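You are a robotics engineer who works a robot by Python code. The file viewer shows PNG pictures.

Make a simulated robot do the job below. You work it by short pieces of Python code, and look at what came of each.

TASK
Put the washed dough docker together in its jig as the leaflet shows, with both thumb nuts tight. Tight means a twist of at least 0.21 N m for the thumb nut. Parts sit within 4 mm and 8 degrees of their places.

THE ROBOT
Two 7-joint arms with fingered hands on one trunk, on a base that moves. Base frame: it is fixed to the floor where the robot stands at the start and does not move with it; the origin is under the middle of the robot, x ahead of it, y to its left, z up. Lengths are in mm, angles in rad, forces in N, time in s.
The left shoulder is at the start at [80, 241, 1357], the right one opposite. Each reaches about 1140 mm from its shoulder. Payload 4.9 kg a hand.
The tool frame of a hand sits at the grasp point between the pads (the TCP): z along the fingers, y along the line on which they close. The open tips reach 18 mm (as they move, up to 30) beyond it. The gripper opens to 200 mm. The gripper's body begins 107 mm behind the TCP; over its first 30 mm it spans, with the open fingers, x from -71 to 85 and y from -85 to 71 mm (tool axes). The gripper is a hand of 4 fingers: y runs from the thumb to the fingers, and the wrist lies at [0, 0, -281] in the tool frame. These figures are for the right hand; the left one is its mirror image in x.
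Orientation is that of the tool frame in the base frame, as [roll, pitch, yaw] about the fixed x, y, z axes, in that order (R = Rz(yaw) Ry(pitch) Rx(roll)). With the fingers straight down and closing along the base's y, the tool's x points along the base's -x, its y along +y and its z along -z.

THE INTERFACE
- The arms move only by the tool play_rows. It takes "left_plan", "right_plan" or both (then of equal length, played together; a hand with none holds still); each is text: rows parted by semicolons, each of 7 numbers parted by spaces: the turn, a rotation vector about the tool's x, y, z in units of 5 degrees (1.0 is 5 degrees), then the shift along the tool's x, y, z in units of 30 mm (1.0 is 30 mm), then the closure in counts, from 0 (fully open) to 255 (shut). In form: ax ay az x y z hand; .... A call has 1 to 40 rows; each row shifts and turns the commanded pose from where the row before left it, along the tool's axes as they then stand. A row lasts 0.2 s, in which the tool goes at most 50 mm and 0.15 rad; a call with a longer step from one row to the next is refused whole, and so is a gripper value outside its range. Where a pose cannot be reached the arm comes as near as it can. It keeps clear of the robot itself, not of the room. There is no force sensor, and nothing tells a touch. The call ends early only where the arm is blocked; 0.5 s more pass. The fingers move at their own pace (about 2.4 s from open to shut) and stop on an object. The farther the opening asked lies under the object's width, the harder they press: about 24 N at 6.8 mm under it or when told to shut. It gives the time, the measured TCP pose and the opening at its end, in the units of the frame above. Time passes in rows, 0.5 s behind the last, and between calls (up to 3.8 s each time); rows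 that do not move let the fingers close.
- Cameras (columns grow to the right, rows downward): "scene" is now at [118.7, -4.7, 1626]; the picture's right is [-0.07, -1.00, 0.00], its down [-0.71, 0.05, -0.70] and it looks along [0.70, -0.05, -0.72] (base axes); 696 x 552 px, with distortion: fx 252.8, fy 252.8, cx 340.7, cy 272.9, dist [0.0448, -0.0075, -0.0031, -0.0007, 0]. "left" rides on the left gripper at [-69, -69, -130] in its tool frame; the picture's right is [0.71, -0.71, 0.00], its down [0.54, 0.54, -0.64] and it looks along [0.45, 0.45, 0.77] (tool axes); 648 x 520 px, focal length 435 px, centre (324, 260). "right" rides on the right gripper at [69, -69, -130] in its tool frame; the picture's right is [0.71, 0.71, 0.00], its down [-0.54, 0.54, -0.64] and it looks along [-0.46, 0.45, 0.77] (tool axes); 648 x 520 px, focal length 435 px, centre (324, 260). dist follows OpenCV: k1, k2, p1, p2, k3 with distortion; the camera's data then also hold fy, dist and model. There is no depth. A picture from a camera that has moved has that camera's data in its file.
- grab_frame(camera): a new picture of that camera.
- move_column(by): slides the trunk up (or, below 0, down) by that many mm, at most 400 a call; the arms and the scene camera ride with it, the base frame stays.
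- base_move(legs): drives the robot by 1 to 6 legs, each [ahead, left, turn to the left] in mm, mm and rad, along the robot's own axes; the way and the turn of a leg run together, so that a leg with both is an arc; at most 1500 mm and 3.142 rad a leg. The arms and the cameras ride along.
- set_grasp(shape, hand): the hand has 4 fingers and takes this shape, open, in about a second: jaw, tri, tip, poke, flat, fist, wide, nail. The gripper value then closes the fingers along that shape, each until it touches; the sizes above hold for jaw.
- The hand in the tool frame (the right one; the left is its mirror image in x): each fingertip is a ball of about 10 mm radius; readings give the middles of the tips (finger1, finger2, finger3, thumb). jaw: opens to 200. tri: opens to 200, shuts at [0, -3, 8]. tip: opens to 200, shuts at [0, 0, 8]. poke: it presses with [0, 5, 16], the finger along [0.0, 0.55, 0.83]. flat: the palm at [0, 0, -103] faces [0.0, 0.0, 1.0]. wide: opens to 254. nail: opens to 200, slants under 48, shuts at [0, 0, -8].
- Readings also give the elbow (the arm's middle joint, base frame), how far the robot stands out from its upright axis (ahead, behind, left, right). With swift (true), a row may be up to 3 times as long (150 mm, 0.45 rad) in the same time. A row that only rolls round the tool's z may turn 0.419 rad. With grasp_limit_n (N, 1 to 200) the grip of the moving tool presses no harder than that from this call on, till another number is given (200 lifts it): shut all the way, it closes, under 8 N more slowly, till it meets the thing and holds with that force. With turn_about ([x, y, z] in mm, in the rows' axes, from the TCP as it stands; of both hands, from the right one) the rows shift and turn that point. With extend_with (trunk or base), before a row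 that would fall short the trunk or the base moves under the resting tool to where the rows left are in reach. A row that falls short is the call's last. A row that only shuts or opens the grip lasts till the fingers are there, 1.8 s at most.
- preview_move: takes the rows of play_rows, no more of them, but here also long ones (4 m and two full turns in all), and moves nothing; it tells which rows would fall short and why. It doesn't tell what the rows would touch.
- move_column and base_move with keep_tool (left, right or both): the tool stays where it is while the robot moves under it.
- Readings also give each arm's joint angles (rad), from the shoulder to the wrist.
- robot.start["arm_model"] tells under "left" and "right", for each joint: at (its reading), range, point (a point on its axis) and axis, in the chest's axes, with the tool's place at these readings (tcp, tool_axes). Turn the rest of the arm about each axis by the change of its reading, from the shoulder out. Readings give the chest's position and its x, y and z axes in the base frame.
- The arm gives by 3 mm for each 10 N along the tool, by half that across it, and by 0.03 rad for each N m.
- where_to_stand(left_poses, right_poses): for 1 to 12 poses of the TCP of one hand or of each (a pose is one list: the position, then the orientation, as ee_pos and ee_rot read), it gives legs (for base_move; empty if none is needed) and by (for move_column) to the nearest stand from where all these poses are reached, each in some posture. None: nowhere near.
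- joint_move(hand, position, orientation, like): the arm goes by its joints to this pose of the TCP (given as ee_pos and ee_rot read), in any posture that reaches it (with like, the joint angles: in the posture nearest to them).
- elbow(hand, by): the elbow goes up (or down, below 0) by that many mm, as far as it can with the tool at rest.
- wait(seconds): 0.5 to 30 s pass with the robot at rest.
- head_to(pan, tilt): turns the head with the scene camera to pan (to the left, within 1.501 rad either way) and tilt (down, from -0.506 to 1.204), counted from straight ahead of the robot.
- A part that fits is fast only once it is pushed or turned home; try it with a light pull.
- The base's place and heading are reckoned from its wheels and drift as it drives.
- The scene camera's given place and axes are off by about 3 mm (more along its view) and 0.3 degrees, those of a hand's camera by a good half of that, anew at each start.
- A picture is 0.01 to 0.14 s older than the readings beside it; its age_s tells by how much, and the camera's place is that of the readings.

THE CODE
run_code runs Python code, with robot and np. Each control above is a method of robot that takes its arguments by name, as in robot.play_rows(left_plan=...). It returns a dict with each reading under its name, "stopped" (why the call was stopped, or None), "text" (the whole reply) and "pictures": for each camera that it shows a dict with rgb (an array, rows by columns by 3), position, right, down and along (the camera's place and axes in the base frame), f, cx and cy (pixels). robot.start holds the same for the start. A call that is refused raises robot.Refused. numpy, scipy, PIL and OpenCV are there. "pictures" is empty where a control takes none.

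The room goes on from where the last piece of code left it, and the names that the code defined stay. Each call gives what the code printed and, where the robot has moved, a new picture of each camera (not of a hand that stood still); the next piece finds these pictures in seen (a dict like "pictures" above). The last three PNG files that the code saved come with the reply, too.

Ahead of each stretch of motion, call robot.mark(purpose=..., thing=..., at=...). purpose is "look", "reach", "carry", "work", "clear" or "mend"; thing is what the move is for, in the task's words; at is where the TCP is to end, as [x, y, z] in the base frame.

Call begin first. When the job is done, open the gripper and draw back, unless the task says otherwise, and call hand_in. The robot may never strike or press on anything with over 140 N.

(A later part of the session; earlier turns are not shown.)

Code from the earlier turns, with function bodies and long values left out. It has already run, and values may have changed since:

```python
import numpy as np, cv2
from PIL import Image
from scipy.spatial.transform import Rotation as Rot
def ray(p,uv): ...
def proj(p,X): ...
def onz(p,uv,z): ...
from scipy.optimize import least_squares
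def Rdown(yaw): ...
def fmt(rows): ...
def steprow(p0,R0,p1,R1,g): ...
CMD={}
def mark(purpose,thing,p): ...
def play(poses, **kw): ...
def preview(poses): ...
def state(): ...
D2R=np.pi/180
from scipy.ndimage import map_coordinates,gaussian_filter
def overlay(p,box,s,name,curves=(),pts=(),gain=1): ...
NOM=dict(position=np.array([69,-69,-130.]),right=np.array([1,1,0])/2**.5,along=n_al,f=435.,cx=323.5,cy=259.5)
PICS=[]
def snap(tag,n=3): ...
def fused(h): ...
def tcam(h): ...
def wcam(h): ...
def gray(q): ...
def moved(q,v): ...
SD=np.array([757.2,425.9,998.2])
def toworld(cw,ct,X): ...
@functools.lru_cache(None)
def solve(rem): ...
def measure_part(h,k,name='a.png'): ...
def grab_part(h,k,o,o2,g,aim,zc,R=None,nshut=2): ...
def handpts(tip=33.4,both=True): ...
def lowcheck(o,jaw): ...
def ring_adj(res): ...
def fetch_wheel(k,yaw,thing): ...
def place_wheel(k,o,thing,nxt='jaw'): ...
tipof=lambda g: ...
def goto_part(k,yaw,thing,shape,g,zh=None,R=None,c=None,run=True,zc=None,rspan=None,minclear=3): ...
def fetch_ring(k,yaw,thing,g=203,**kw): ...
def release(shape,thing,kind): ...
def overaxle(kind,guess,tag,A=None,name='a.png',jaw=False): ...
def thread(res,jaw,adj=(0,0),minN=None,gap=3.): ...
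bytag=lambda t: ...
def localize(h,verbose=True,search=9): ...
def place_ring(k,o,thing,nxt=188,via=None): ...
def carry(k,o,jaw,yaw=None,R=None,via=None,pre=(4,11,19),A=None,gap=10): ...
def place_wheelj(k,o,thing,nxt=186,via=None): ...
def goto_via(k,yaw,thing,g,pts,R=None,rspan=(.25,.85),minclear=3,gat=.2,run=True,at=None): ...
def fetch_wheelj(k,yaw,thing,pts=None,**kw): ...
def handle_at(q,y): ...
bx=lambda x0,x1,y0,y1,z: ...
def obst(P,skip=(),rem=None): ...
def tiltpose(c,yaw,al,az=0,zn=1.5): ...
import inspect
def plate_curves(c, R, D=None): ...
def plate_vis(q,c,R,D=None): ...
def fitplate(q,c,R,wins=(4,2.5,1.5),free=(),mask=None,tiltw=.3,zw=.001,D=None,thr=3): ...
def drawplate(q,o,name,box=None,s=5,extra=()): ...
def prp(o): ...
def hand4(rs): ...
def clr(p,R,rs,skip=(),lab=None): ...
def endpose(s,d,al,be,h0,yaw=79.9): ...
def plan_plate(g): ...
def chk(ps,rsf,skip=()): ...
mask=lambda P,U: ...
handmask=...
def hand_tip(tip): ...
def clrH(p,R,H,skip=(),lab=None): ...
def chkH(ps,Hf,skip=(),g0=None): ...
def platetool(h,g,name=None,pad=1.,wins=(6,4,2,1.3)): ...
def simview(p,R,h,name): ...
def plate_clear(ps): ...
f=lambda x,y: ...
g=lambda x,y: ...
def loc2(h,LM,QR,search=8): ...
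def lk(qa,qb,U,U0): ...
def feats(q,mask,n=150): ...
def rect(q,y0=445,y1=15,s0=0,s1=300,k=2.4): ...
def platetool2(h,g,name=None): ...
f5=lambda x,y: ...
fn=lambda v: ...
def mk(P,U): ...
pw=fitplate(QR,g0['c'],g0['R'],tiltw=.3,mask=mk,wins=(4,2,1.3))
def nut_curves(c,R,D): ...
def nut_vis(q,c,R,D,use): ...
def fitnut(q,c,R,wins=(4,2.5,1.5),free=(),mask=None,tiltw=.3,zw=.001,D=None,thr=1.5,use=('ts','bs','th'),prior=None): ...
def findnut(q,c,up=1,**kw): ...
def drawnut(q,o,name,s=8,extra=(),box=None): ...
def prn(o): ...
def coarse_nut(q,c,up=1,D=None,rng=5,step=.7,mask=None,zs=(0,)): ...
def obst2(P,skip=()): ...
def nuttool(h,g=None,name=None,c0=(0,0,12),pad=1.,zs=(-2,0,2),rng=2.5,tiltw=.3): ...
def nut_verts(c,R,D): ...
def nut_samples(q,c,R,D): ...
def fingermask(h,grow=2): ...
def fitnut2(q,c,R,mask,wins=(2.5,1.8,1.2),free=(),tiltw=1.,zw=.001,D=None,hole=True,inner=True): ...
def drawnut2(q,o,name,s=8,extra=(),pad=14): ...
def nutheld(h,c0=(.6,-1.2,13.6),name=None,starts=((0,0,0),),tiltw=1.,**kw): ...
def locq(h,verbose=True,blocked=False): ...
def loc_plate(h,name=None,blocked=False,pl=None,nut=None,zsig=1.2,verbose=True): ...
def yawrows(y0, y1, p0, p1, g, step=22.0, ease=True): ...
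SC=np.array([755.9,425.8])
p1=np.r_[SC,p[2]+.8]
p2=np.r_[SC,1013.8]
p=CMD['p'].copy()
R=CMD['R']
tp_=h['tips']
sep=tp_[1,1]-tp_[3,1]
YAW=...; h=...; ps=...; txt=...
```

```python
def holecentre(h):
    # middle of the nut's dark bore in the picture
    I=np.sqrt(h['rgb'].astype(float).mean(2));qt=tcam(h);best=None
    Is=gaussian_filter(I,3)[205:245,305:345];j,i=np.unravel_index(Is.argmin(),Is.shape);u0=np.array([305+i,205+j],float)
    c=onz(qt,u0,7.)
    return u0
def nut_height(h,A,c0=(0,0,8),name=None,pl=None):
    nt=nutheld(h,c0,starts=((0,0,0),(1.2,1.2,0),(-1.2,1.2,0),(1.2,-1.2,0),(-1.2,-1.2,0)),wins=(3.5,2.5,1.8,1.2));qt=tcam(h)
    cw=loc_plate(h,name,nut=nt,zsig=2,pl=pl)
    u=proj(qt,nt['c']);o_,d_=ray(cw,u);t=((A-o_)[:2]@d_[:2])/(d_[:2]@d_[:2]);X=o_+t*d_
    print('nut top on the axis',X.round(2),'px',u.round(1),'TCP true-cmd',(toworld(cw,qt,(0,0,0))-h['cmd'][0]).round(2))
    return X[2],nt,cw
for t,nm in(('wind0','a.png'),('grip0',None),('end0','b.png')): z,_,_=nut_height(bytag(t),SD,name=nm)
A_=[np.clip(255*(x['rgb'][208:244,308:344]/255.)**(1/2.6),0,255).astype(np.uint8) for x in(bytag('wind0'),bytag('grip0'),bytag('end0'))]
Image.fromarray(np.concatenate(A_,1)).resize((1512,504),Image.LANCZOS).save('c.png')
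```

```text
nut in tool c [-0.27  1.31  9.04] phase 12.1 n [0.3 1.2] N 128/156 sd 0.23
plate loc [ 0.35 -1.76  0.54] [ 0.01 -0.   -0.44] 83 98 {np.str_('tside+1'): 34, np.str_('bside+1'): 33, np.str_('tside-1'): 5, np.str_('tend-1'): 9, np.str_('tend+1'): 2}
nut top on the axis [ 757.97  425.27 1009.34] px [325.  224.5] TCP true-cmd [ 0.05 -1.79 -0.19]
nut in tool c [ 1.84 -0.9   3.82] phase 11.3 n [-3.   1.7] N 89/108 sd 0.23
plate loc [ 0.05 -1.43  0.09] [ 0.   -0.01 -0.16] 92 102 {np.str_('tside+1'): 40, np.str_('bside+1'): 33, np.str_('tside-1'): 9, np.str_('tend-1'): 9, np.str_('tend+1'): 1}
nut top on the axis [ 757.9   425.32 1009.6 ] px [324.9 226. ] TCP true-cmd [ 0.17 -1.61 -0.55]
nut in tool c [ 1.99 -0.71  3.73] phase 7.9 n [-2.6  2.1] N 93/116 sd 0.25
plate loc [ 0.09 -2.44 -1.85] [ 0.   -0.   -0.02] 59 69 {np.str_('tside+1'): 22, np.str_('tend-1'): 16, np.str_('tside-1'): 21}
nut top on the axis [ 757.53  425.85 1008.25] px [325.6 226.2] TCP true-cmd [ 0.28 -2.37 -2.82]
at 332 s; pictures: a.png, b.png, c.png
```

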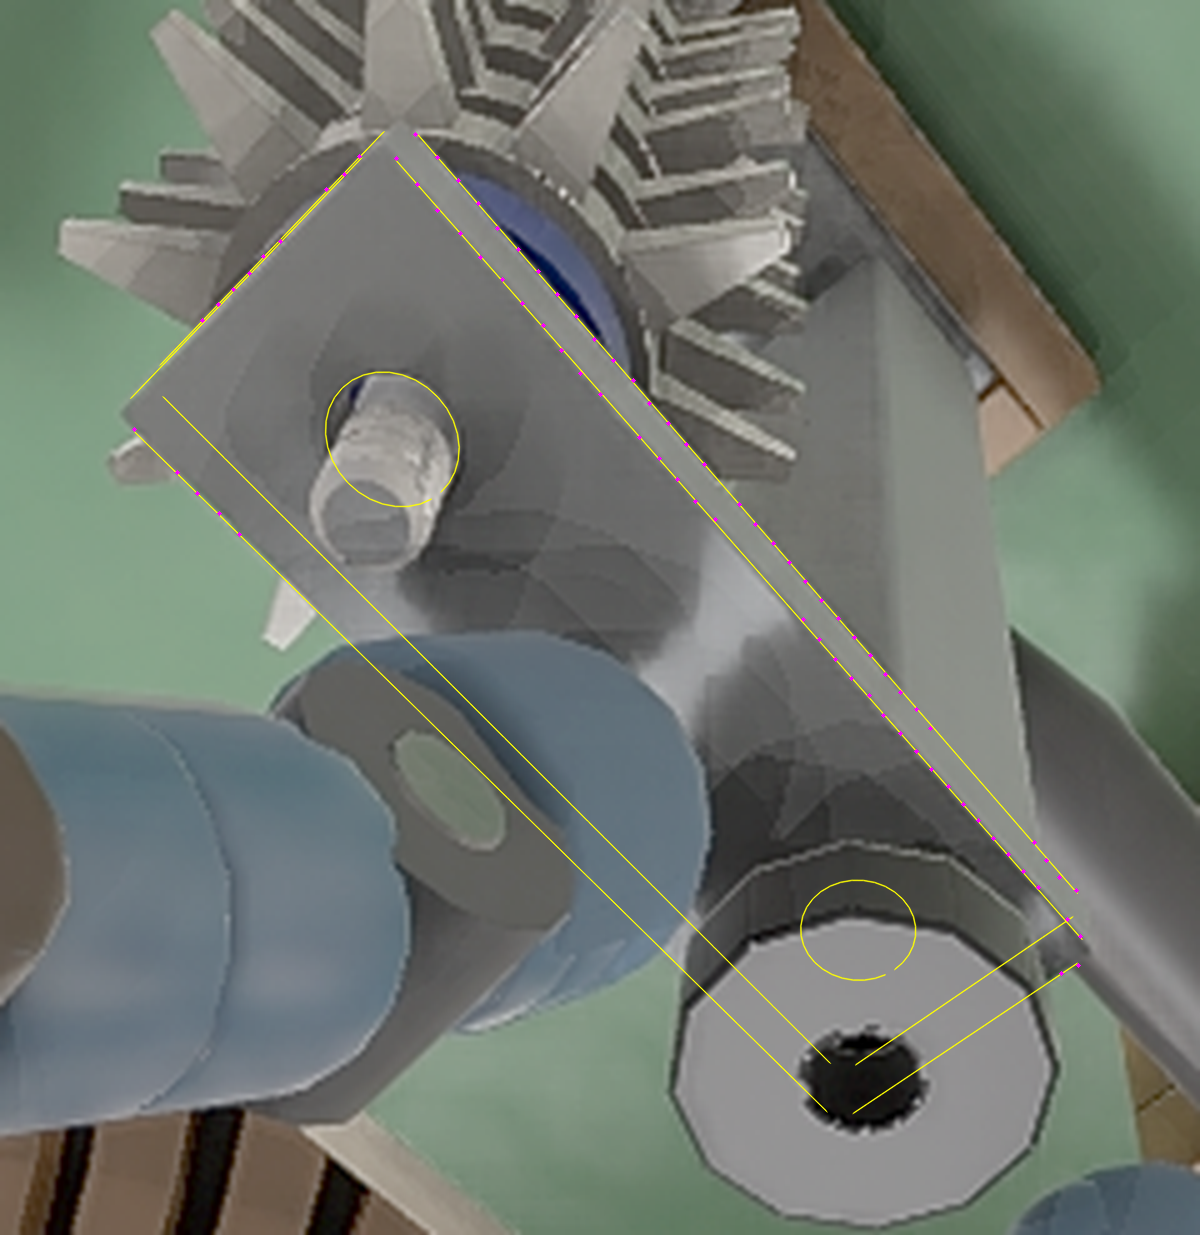

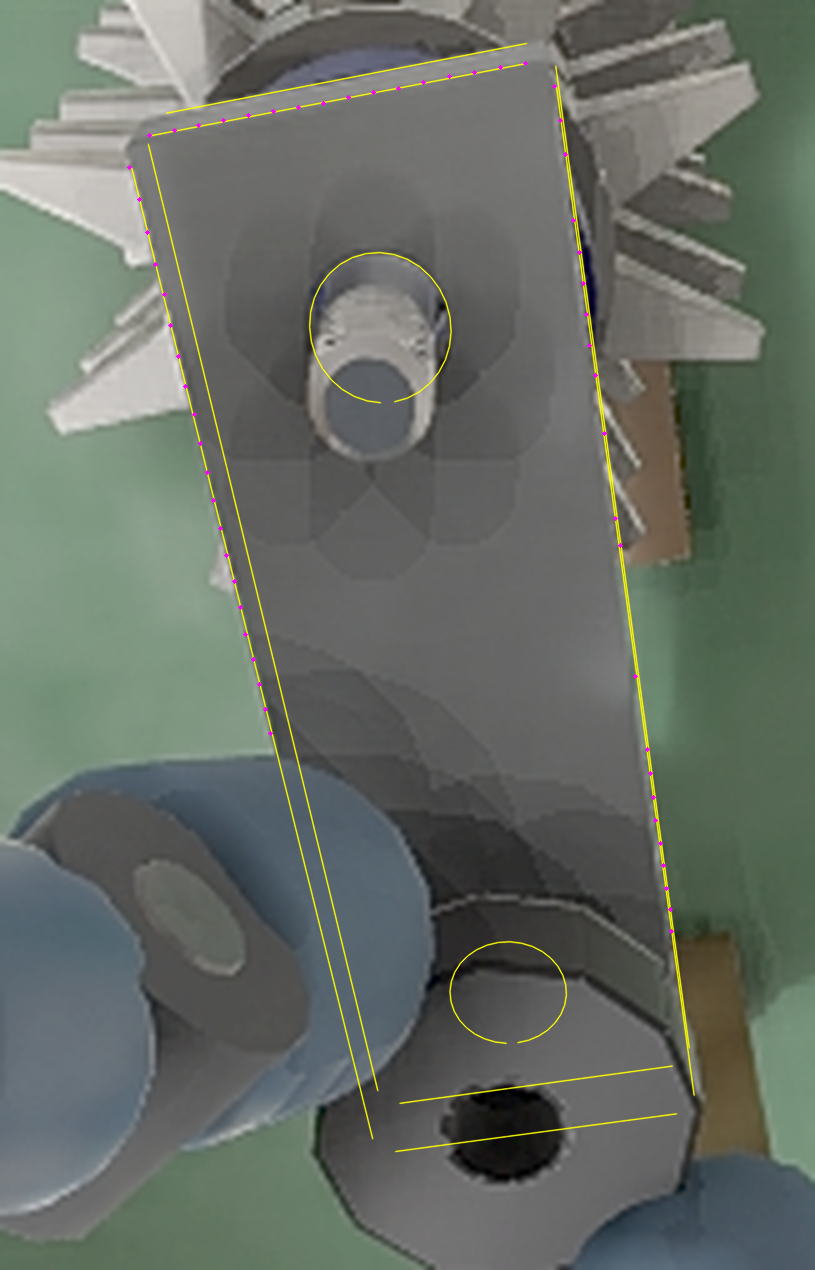

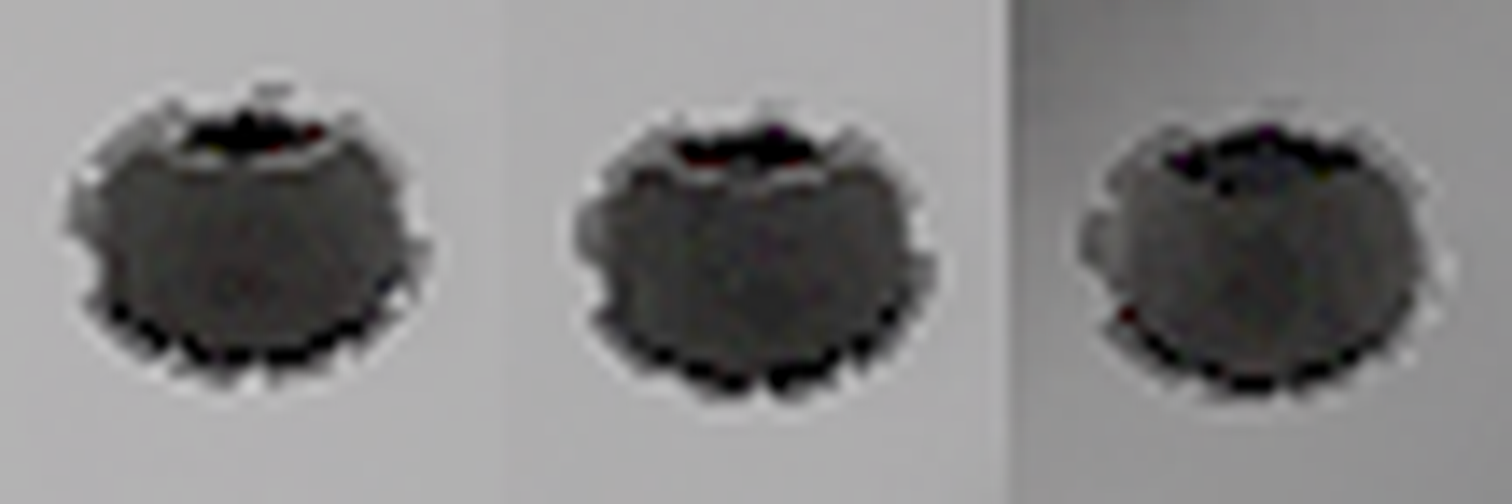

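```python
def rollseq(y0,y1):
    T=abs(y1-y0);sg=np.sign(y1-y0)
    if T<=48: n=int(np.ceil(T/8.));v=np.full(n,T/n)
    else:
        n=int(np.ceil((T-48)/23.8));v=np.r_[8,16,np.full(n,(T-48)/n),16,8]
    return y0+sg*np.cumsum(v)
def cycle(pn,y_hi=185,y_lo=-145,lim=7,gopen=206):
    global YAW
    p=CMD['p'].copy();pn=np.array(pn,float);ps=[(p,CMD['R'],gopen)];ys=rollseq(YAW,y_hi)
    ps+=[(pn,Rdown(y*D2R),gopen) for y in ys]+[(pn,Rdown(y_hi*D2R),255)]+[(pn,Rdown(y*D2R),255) for y in rollseq(y_hi,y_lo)]
    txt=preview(ps).split('\n')[0]
    if not txt.startswith('every'):print(txt);return None
    r=play(ps,grasp_limit_n=lim);YAW=y_lo;state();h=snap('stroke',6);return h
HS=[bytag('end0')]
def strip(hs,name='c.png'):
    A_=[np.clip(255*(x['rgb'][172:262,280:372]/255.)**(1/2.6),0,255).astype(np.uint8) for x in hs]
    A_=np.concatenate(A_,1);k=min(6,1600/A_.shape[1]);Image.fromarray(A_).resize((int(A_.shape[1]*k),int(A_.shape[0]*k)),Image.LANCZOS).save(name)
SC=np.array([756.9,426.5])
for z in(1013.8,1013.6):
    h=cycle(np.r_[SC,z])
    if h is None or CMD['r']['stopped']:break
    HS.append(h);zt_,nt,cw=nut_height(h,SD,c0=(1,-.5,5.5))
strip(HS[-3:])
```

```text
t 342.1 stop None pos [ 758.3  426.8 1012.5] err [ 1.4  0.3 -1.3] yaw -145.2 roterr [-0.11 -0.01 -0.19] gap 27.0
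tips [[123.0, 0.1, 1.4], [-0.6, 19.3, 7.3], [-123.5, 0.1, 2.9], [0.2, -21.1, 7.1]] q [0.651, 1.276, -1.497, 2.009, 1.328, -1.759, 2.841] chest [276.6, 82.4, 1355.9]
nut in tool c [ 0.36 -1.18  6.24] phase 21.9 n [-3.1  1.8] N 94/116 sd 0.27
plate loc [ 0.67 -2.71 -1.79] [-0.01 -0.   -0.17] 62 68 {np.str_('tside+1'): 26, np.str_('tend-1'): 16, np.str_('tside-1'): 20}
nut top on the axis [ 757.32  425.88 1006.44] px [321.6 224.1] TCP true-cmd [ 0.63 -2.68 -2.4 ]
t 352.1 stop None pos [ 758.1  426.2 1012.3] err [ 1.2 -0.3 -1.3] yaw -145.2 roterr [ 0.18  0.2  -0.25] gap 23.1
tips [[126.7, -0.1, 0.9], [0.0, 20.2, 8.1], [-127.5, 0.2, 1.6], [-0.3, -20.8, 8.0]] q [0.654, 1.283, -1.497, 2.012, 1.335, -1.752, 2.841] chest [277.2, 82.9, 1353.3]
nut in tool c [ 0.59 -1.24  7.02] phase 9.3 n [-3.2  1.7] N 92/111 sd 0.24
plate loc [ 0.33 -2.47 -1.73] [-0.   -0.   -0.03] 60 68 {np.str_('tside+1'): 25, np.str_('tend-1'): 15, np.str_('tside-1'): 20}
nut top on the axis [ 757.26  425.89 1005.56] px [321.9 222.4] TCP true-cmd [ 0.45 -2.83 -2.25]
at 352 s; pictures: scene, c.png
```

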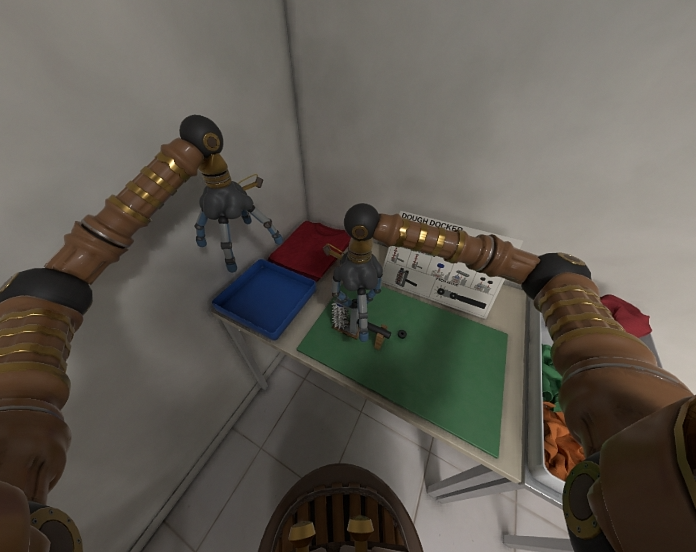

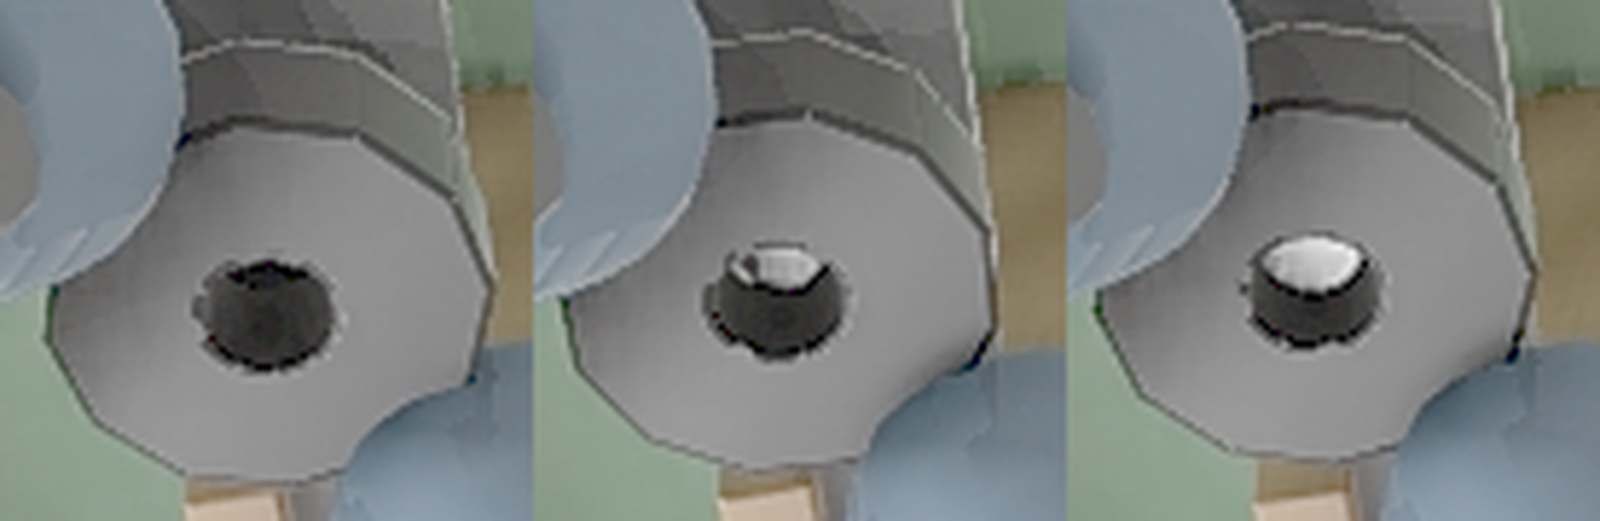

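```python
def lens(h):
    # rows of the bright stud top and of the bore in the picture
    I=h['rgb'].astype(float).mean(2)[205:245,305:340];Is=gaussian_filter(I,1.5);j,i=np.unravel_index(Is[5:32,8:28].argmin(),(27,20));
    return np.round(I[:,14:20].mean(1)).astype(int).tolist()
h=cycle(np.r_[SC,1012.5]);HS.append(h);zt_,nt,cw=nut_height(h,SD,c0=(.6,-1,7));strip(HS[-3:])
```

```text
t 361.8 stop None pos [ 756.7  426.9 1011.8] err [-0.2  0.4 -0.7] yaw -145.4 roterr [-0.02  0.19 -0.36] gap 25.0
tips [[126.4, -0.1, 1.4], [-1.1, 20.8, 6.8], [-127.5, 0.2, 1.6], [0.4, -20.5, 7.1]] q [0.654, 1.281, -1.508, 2.007, 1.332, -1.744, 2.843] chest [276.1, 83.2, 1357.4]
nut in tool c [ 1.05 -0.61  7.03] phase 24.6 n [-1.9  2.9] N 92/107 sd 0.25
plate loc [-1.84 -2.11 -1.55] [-0.    0.    0.82] 59 68 {np.str_('tside+1'): 22, np.str_('tend-1'): 16, np.str_('tside-1'): 21}
nut top on the axis [ 757.43  425.86 1004.63] px [323.9 222.7] TCP true-cmd [-0.08 -2.54 -1.99]
at 362 s; pictures: scene, c.png
```

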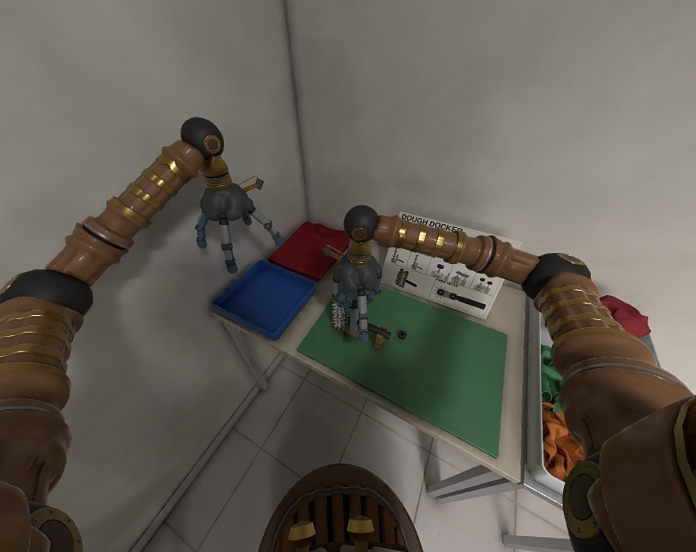

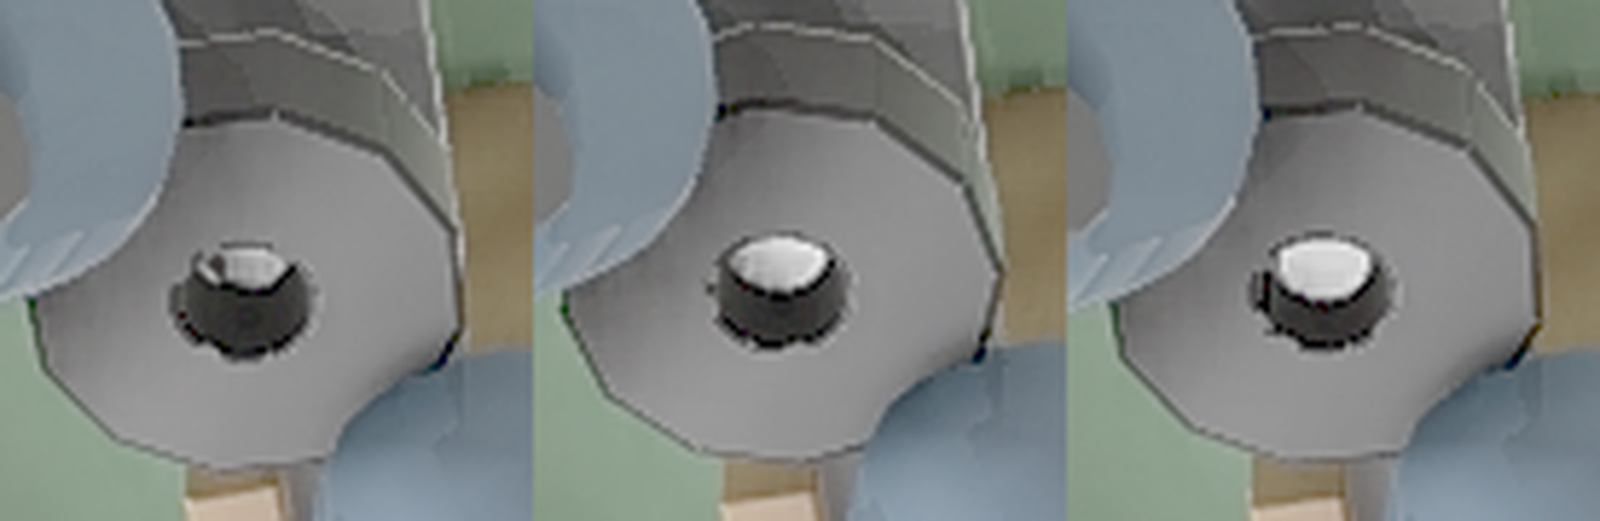

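```python
def stud_depth(h,nt,name=None):
    # far edge of the stud's bright top against the bore's wall, relative to the head's outline
    qt=tcam(h);c=nt['c'];d=(c-qt['position'])*[1,1,0];d/=np.linalg.norm(d);I=h['rgb'].astype(float).mean(2)
    from scipy.ndimage import map_coordinates as mc
    ts=np.arange(-5.5,5.5,.05);sd=np.array([-d[1],d[0],0]);prof=np.mean([mc(I,proj(qt,c+ts[:,None]*d+k*sd)[:,::-1].T,order=3) for k in(-.6,0,.6)],0)
    g=np.gradient(gaussian_filter(prof,3));w=(ts>-3.8)&(ts<4.2);t=ts[w][g[w].argmin()];w2=ts>t+.6;tf=ts[w2][g[w2].argmax()]
    hd=np.linalg.norm((c-qt['position'])[:2]);hz=c[2]-qt['position'][2]
    dep=hz*((hd+3.15)/(hd+t)-1);print('stud edge %.2f bore far edge %.2f -> depth %.2f'%(t,tf,dep));return dep
for x in HS[1:]:
    n_=nutheld(x,(.7,-.9,7));stud_depth(x,n_)
def platepose(h,nt,name=None):
    q=wcam(h);mk_=handmask(h,pad=1.5);Un=proj(tcam(h),nut_verts(nt['c'],nt['R'],nt['D']));hull=cv2.convexHull(Un.astype(np.float32))
    def mk(P,U):
        Q=(P-pw['c'])@pw['R'];return mk_(P,U)&np.array([cv2.pointPolygonTest(hull,(float(a),float(b)),True)<-3 for a,b in U])&(np.hypot(np.abs(Q[:,0])-26,Q[:,1])>8)&(Q[:,2]>-3)
    o=fitplate(q,pw['c']+[0,2,0],pw['R'],tiltw=.2,mask=mk,wins=(7,4,2,1.3));print('plate',prp(o))
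    if name:drawplate(q,o,name,s=4)
for x in HS[-2:]:platepose(x,nt,'a.png')
```

```text
nut in tool c [ 0.18 -1.03  6.62] phase 21.5 n [-3.4  1.3] N 89/112 sd 0.24
stud edge -1.85 bore far edge 4.90 -> depth 7.20
nut in tool c [ 0.63 -1.28  6.92] phase 9.4 n [-3.1  1.9] N 88/111 sd 0.20
stud edge -0.50 bore far edge 4.55 -> depth 5.22
nut in tool c [ 1.09 -0.66  6.92] phase 24.8 n [-1.8  3. ] N 90/107 sd 0.24
stud edge -0.00 bore far edge 4.60 -> depth 4.48
plate c [757.6  453.94 989.01] dir -90.1 n [-0.  2.] N 58/68 sd 0.17
plate c [758.77 453.9  988.82] dir -91.0 n [-0.7  1.4] N 60/68 sd 0.19
at 362 s; pictures: a.png
```

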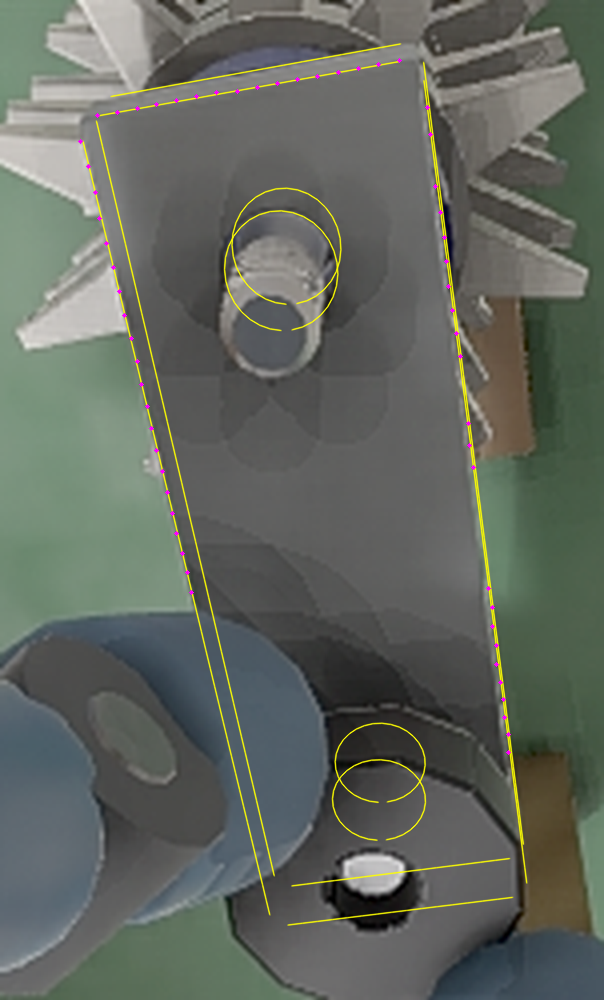

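```python
def regrip(pn,y_hi,lim,gopen=206):
    global YAW
    p=CMD['p'].copy();pn=np.array(pn,float);ps=[(p,CMD['R'],gopen)]+[(pn,Rdown(y*D2R),gopen) for y in rollseq(YAW,y_hi)]+[(pn,Rdown(y_hi*D2R),255)]
    txt=preview(ps).split('\n')[0]
    if not txt.startswith('every'):print(txt);return None
    r=play(ps,grasp_limit_n=lim);YAW=y_hi;return feel()
def yawerr():
    h=PICS[-1];Rk=np.stack([h['right'],h['down'],h['along']],1)@np.stack([NOM['right'],NOM['down'],NOM['along']],1).T
    return [round(float(np.degrees(Rot.from_matrix(R_@CMD['R'].T).as_rotvec()[2])),2) for R_ in(h['m'][1],Rk)]
def feel(c0=(.7,-.9,7)):
    h=snap('feel',6);n_=nutheld(h,c0);h['nt']=n_;print('   yaw',YAW,'lag',yawerr(),'tips',h['tips'][[1,3]].tolist(),'q7',h['q'][6]);return h
def turn(y1,lim=None):
    global YAW
    p=CMD['p'].copy();kw={} if lim is None else dict(grasp_limit_n=lim)
    r=play([(p,Rdown(y*D2R),255) for y in rollseq(YAW,y1)],**kw);YAW=y1;return feel()
hs=[regrip(np.r_[SC,1012.],185,10)]
hs.append(turn(125));strip(hs)
for x in hs:stud_depth(x,x['nt'])
```

```text
t 368.3 stop None pos [ 757.7  425.9 1010.8] err [ 0.8 -0.6 -1.2] yaw -175.6 roterr [-0.44  0.08 -0.61] gap 25.5
nut in tool c [ 0.08 -0.71  6.8 ] phase 23.4 n [-3.5  1.2] N 99/112 sd 0.23
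   yaw 185 lag [-0.61, -0.47] tips [[-1.5, 21.7, 7.8], [-0.3, -21.6, 6.8]] q7 -2.868
t 369.8 stop None pos [ 757.3  426.4 1012.5] err [ 0.4 -0.1  0.5] yaw 124.7 roterr [-0.53 -0.05 -0.32] gap 24.4
nut in tool c [-0.19  0.36 10.51] phase 3.3 n [ 0.1 -0. ] N 90/98 sd 0.24
   yaw 125 lag [-0.32, -0.39] tips [[1.7, 19.2, 7.3], [0.1, -18.0, 6.5]] q7 -1.826
stud edge 0.10 bore far edge 4.35 -> depth 4.30
stud edge 0.15 bore far edge 4.40 -> depth 4.30
at 370 s; pictures: scene, right, c.png
```

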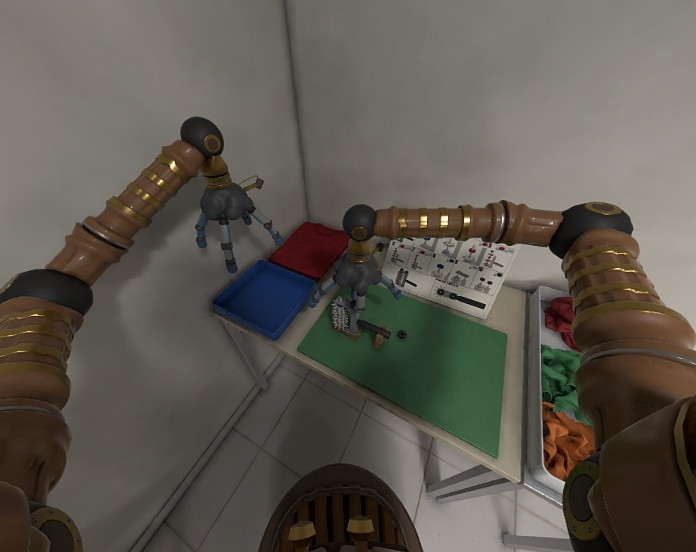

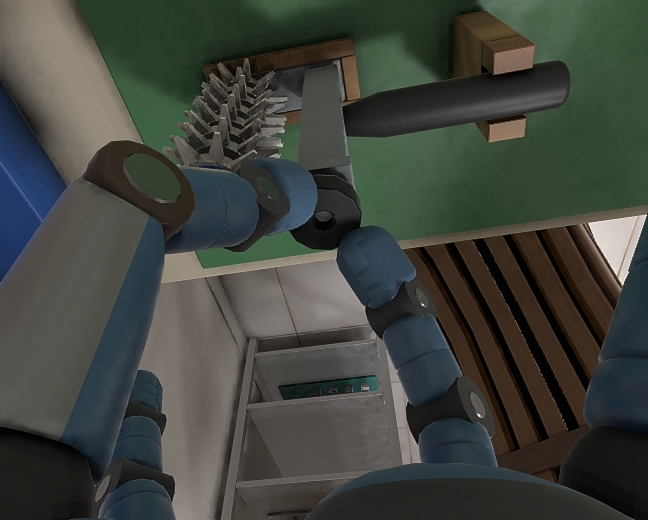

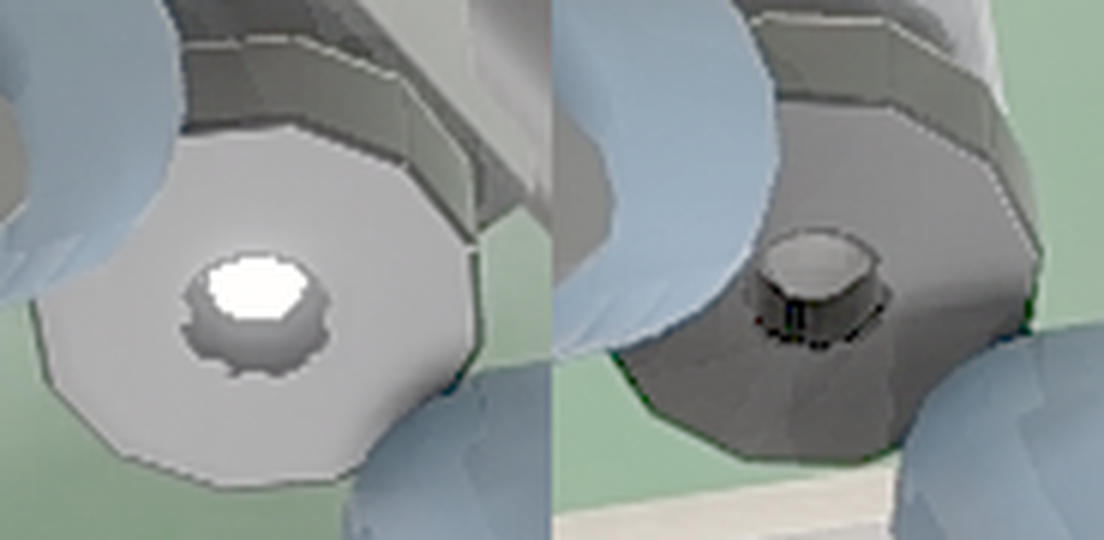

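```python
def scene_depth(q,U):
    X=[]
    for u in U:
        x=onz(q,u,835.)
        if not(597<x[0]<1170 and -130<x[1]<950) or (x-q['position'])@q['along']<0:
            o_,d_=ray(q,u);x=o_+d_*min(1600,-o_[2]/min(d_[2],-.05))
        X.append(x)
    return np.array(X)
def relrot(ha,hb,verbose=True):
    # turn of the hand about the vertical from picture ha to hb (deg), from the still scene
    qa=wcam(ha);G=lambda x:np.clip(255*(x['rgb'].astype(np.float32).mean(2)/255)**.6,0,255).astype(np.uint8)
    a,b=G(ha),G(hb);yy,xx=np.mgrid[0:520:4,0:648:4];U=np.c_[xx.ravel(),yy.ravel()].astype(float)
    M=(handmask(ha,pad=6)(None,U)&handmask(hb,pad=6)(None,U)&(U[:,1]<452)).reshape(xx.shape).astype(np.uint8);M=cv2.resize(M,(648,520),interpolation=cv2.INTER_NEAREST)
    jig=np.array([[x,y,z] for x in(722,792) for y in(295,512) for z in(835,1005 if y>400 else 925)]+[[x,405,1005] for x in(735,780)])
    cv2.fillConvexPoly(M,cv2.convexHull(proj(qa,jig).clip(-2000,2000).astype(np.int32)),0)
    P=cv2.goodFeaturesToTrack(a,400,.002,6,mask=M,blockSize=7)
    V,st,e=cv2.calcOpticalFlowPyrLK(a,b,P,None,winSize=(15,15),maxLevel=2);B,st2,_=cv2.calcOpticalFlowPyrLK(b,a,V,None,winSize=(15,15),maxLevel=2)
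    ok=(st[:,0]>0)&(np.linalg.norm(B-P,axis=2)[:,0]<.15);P,V=P[ok,0].astype(float),V[ok,0].astype(float);X=scene_depth(qa,P)
    fn=lambda v:np.r_[((proj(moved(qa,v),X)-V)/.2).ravel(),v[:3]/5]
    s=least_squares(fn,np.zeros(6),loss='soft_l1',x_scale='jac');s=least_squares(fn,s.x,loss='cauchy',x_scale='jac');qb=moved(qa,s.x)
    tc=toworld(qb,tcam(ha),(0,0,0))-toworld(qa,tcam(ha),(0,0,0))
    if verbose:print('   rel rot',np.degrees(s.x[3:]).round(2),'TCP shift',tc.round(2),'n',len(P),'med %.2f'%(np.median(np.abs(s.fun[:-3]))*.2))
    return np.degrees(s.x[5])
relrot(HS[1],HS[2]);relrot(HS[2],HS[3]);relrot(bytag('wind0'),bytag('grip0'))
p=CMD['p'].copy();R=CMD['R'];ha=hs[-1]
r=play([(p,R,208)]);hb=snap('open',6);relrot(ha,hb);n_=nutheld(hb,(0,0,8))
pn=p-[0,0,3.8]
r=play([(p-[0,0,2],R,208),(pn,R,208),(pn,R,255)],grasp_limit_n=18);hg=feel(c0=(.3,-.3,4.5));relrot(hb,hg);strip([ha,hb,hg])
```

```text
   rel rot [0.17 0.16 0.22] TCP shift [-0.37  0.08 -0.26] n 71 med 0.19
   rel rot [-0.1   0.09  0.57] TCP shift [-0.43  0.84 -0.55] n 66 med 0.19
   rel rot [ 0.11 -0.06 -0.01] TCP shift [-0.41 -0.32 -0.65] n 77 med 0.21
t 371.3 stop None pos [ 757.7  426.7 1010.4] err [ 0.8  0.2 -1.6] yaw 125.0 roterr [-0.43  0.02 -0.03] gap 38.2
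   rel rot [ 0.26 -0.06  0.43] TCP shift [-0.67 -0.02 -1.13] n 61 med 0.24
nut in tool c [1.21 0.31 7.02] phase 3.1 n [-0.3  1.1] N 116/149 sd 0.24
t 373.4 stop None pos [ 757.7  426.7 1005.8] err [ 0.8  0.2 -2.4] yaw 125.1 roterr [-0.43  0.02  0.09] gap 23.7
nut in tool c [ 0.97 -0.27  2.11] phase 2.5 n [-1.1 -3.7] N 83/100 sd 0.24
   yaw 125 lag [0.09, 0.09] tips [[-0.3, 21.4, 8.2], [0.0, -20.2, 7.9]] q7 -1.831
   rel rot [ 0.28 -0.06  0.19] TCP shift [-1.05 -0.62 -5.22] n 80 med 0.36
at 373 s; pictures: scene, right, c.png
```

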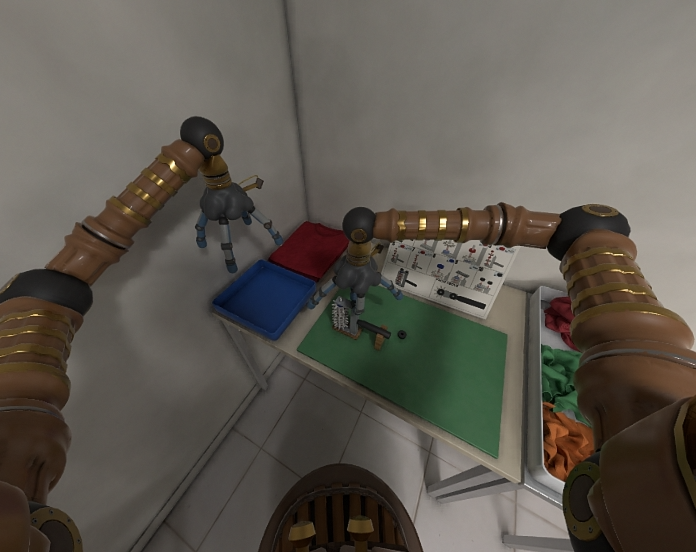

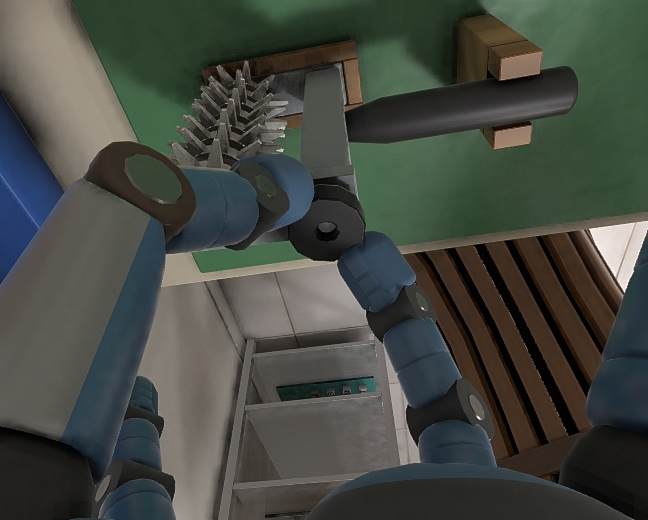

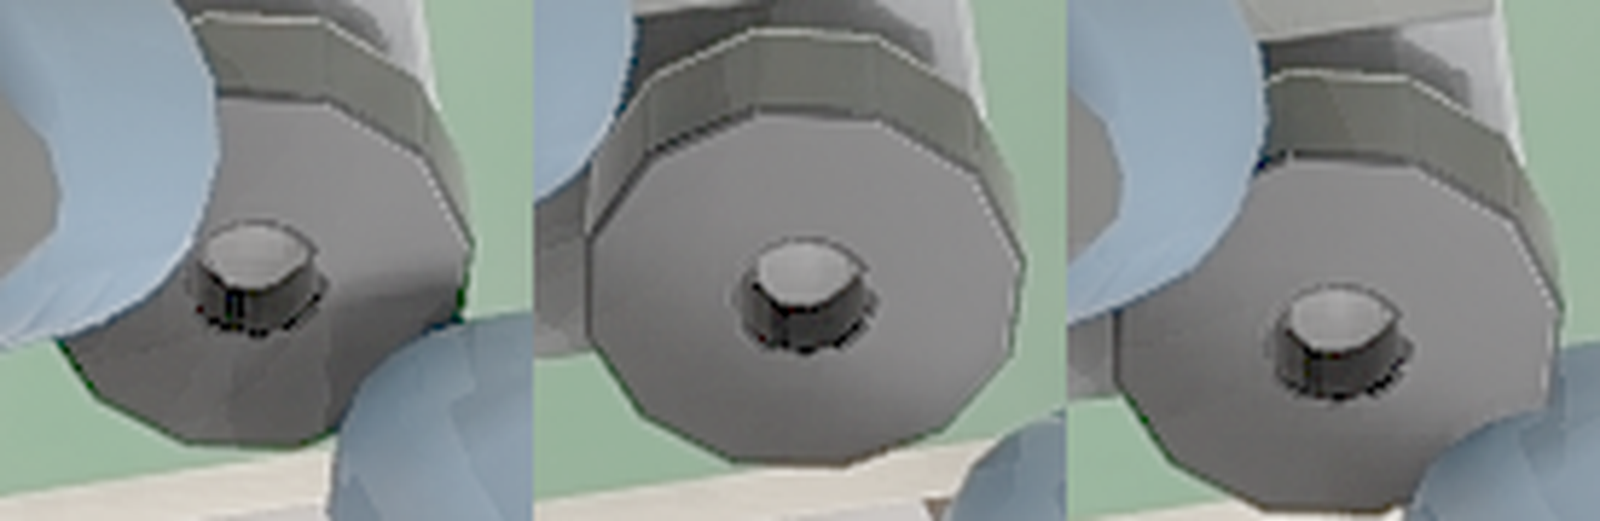

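```python
def turn_slow(y1,lim=None,step=4.,c0=(.5,-.3,3.5)):
    global YAW
    p=CMD['p'].copy();kw={} if lim is None else dict(grasp_limit_n=lim);n=int(np.ceil(abs(y1-YAW)/step))
    r=play([(p,Rdown(y*D2R),255) for y in np.linspace(YAW,y1,n+1)[1:]],**kw);YAW=y1;return feel(c0)
h1=turn_slow(109);strip([hg,h1])
```

```text
t 374.9 stop None pos [ 757.6  426.6 1006. ] err [ 0.7  0.1 -2.2] yaw 109.2 roterr [-0.23  0.14  0.22] gap 23.7
nut in tool c [1.07 0.39 2.23] phase 3.9 n [-0.1  1.3] N 87/107 sd 0.24
   yaw 109 lag [0.22, 0.04] tips [[-0.3, 21.4, 8.2], [0.0, -20.2, 7.9]] q7 -1.555
at 375 s; pictures: scene, right, c.png
```

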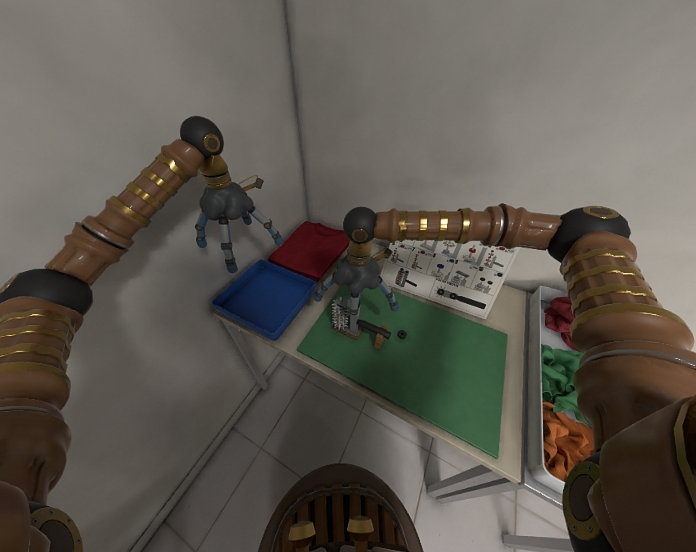

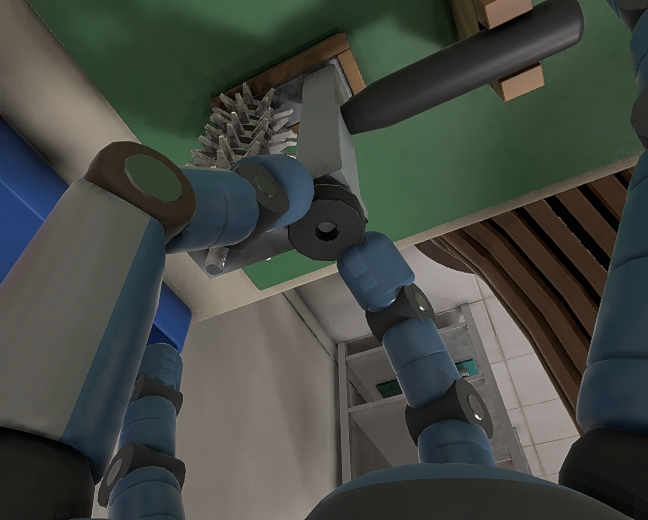

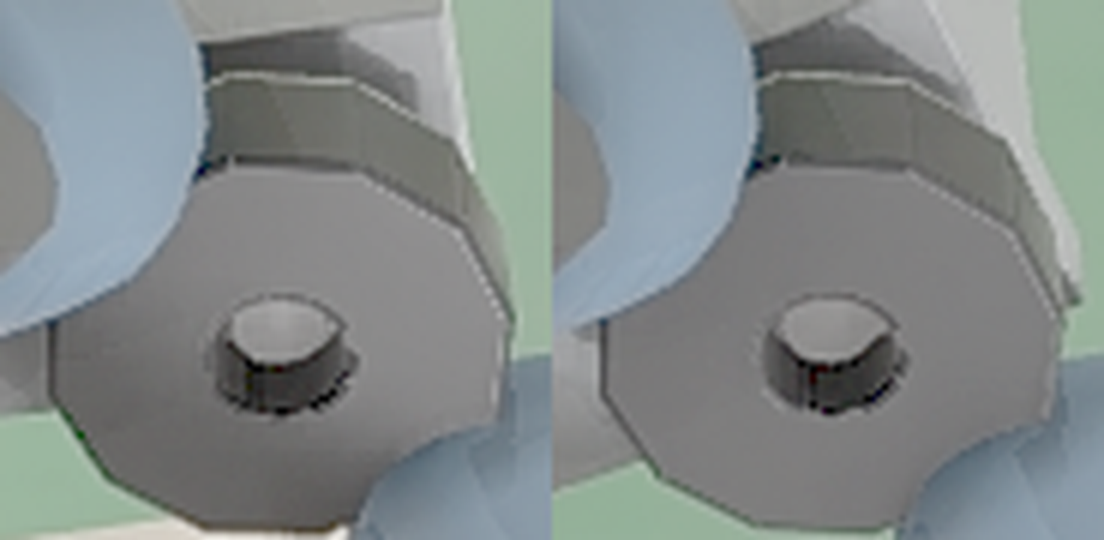

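```python
h2=turn_slow(79,step=6);stud_depth(h2,h2['nt'])
lag=np.mean(yawerr());hs=[h1,h2]
if lag<.5:
    h3=turn_slow(49,step=6);stud_depth(h3,h3['nt']);hs.append(h3)
strip(hs)
```

```text
t 376.3 stop None pos [ 757.1  427.2 1006. ] err [ 0.2  0.7 -2.2] yaw 78.7 roterr [ 0.05  0.26 -0.27] gap 23.2
nut in tool c [0.75 0.5  2.83] phase 5.3 n [0.1 0.7] N 86/107 sd 0.21
   yaw 79 lag [-0.27, -0.17] tips [[-0.3, 21.4, 8.2], [0.0, -20.2, 7.9]] q7 -1.028
stud edge 0.15 bore far edge 4.35 -> depth 4.08
t 377.7 stop None pos [ 757.4  426.7 1006.2] err [ 0.5  0.2 -2. ] yaw 48.9 roterr [-0.07  0.01 -0.06] gap 22.5
nut in tool c [0.48 0.94 4.06] phase 2.4 n [-0.9  0.6] N 85/104 sd 0.27
   yaw 49 lag [-0.06, -0.1] tips [[0.8, 20.5, 8.5], [0.0, -20.2, 7.9]] q7 -0.504
stud edge 0.05 bore far edge 4.40 -> depth 4.24
at 378 s; pictures: scene, right, c.png
```

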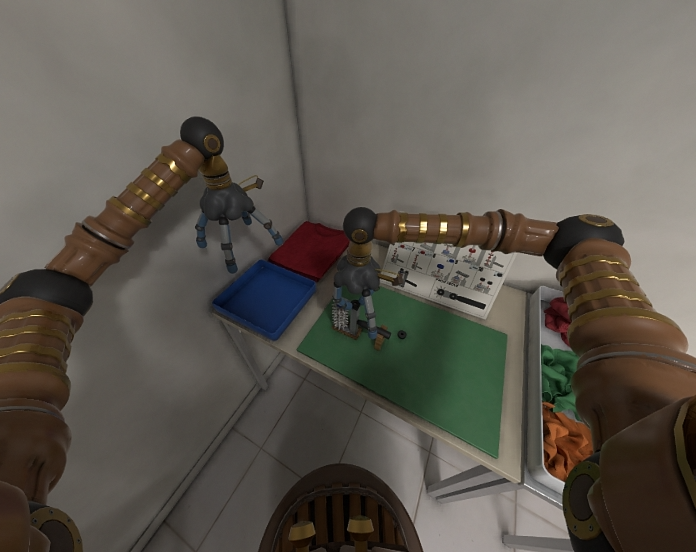

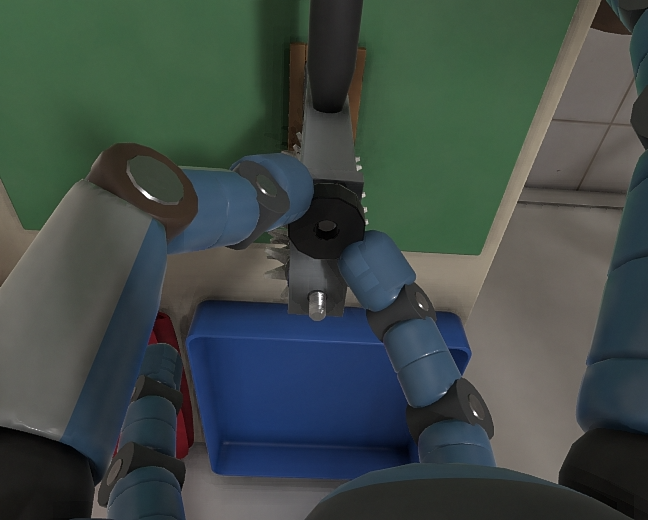

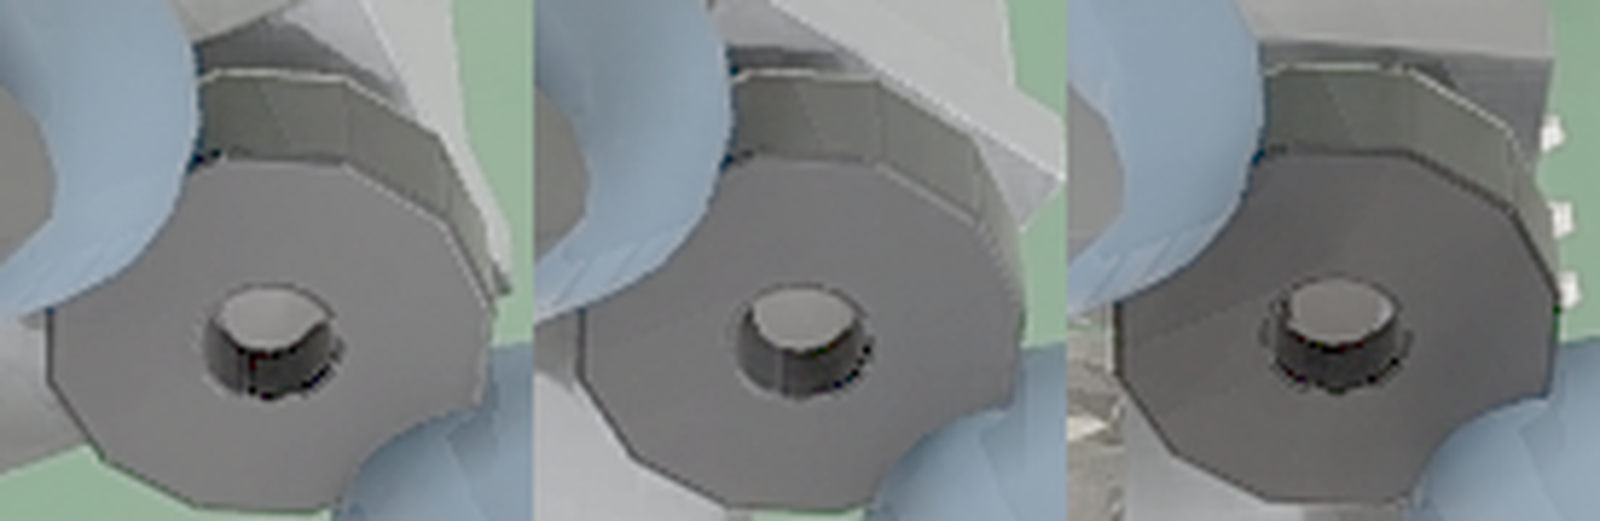

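```python
hs=[h3]
def slip(a,b):
    ph=lambda x:np.degrees(np.arctan2(x['nt']['R'][1,0],x['nt']['R'][0,0]));return (ph(b)-ph(a)+15)%30-15
for y in(4,-41,-86,-131):
    x=turn_slow(y,step=9);stud_depth(x,x['nt']);s_=slip(hs[-1],x);hs.append(x);lag=np.mean(yawerr());print('   slip %.1f'%s_)
    if lag>.45 or abs(s_)>5 or CMD['r']['stopped']:break
strip(hs[-4:])
```

```text
t 383.0 stop None pos [ 757.1  426.8 1006.4] err [ 0.2  0.3 -1.8] yaw 3.7 roterr [-0.32 -0.02 -0.28] gap 22.4
nut in tool c [0.05 0.82 4.26] phase 4.9 n [-0.3 -0.4] N 85/105 sd 0.22
   yaw 4 lag [-0.28, -0.17] tips [[0.6, 20.9, 7.2], [0.0, -20.2, 7.9]] q7 0.278
stud edge 0.45 bore far edge 4.25 -> depth 3.68
   slip 2.5
t 384.4 stop None pos [ 756.5  425.9 1006.9] err [-0.4 -0.6 -1.3] yaw -41.0 roterr [ 0.04 -0.18 -0.02] gap 22.4
nut in tool c [ 1.56 -0.08  2.13] phase 4.0 n [-0.1  1.4] N 88/105 sd 0.19
   yaw -41 lag [-0.02, -0.07] tips [[0.6, 20.9, 7.2], [0.0, -20.2, 7.9]] q7 1.051
stud edge 0.55 bore far edge 4.40 -> depth 3.54
   slip -0.9
t 385.9 stop None pos [ 756.5  426.4 1006.8] err [-0.4 -0.1 -1.4] yaw -86.2 roterr [-0.19  0.19 -0.23] gap 22.4
nut in tool c [ 1.52 -0.13  2.51] phase 2.9 n [-1.   0.5] N 93/107 sd 0.21
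   yaw -86 lag [-0.23, -0.3] tips [[0.6, 20.9, 7.2], [0.0, -20.2, 7.9]] q7 1.829
stud edge 0.75 bore far edge 4.20 -> depth 3.27
   slip -1.2
t 387.2 stop None pos [ 757.2  426.9 1006.8] err [ 0.3  0.4 -1.4] yaw -131.1 roterr [-0.11  0.05 -0.09] gap 22.4
nut in tool c [ 1.5  -0.14  2.2 ] phase 3.0 n [-1.4  1.3] N 87/103 sd 0.28
   yaw -131 lag [-0.09, -0.11] tips [[1.2, 21.4, 7.5], [0.0, -20.2, 7.9]] q7 2.601
stud edge 0.65 bore far edge 4.40 -> depth 3.40
   slip 0.1
at 387 s; pictures: scene, right, c.png
```

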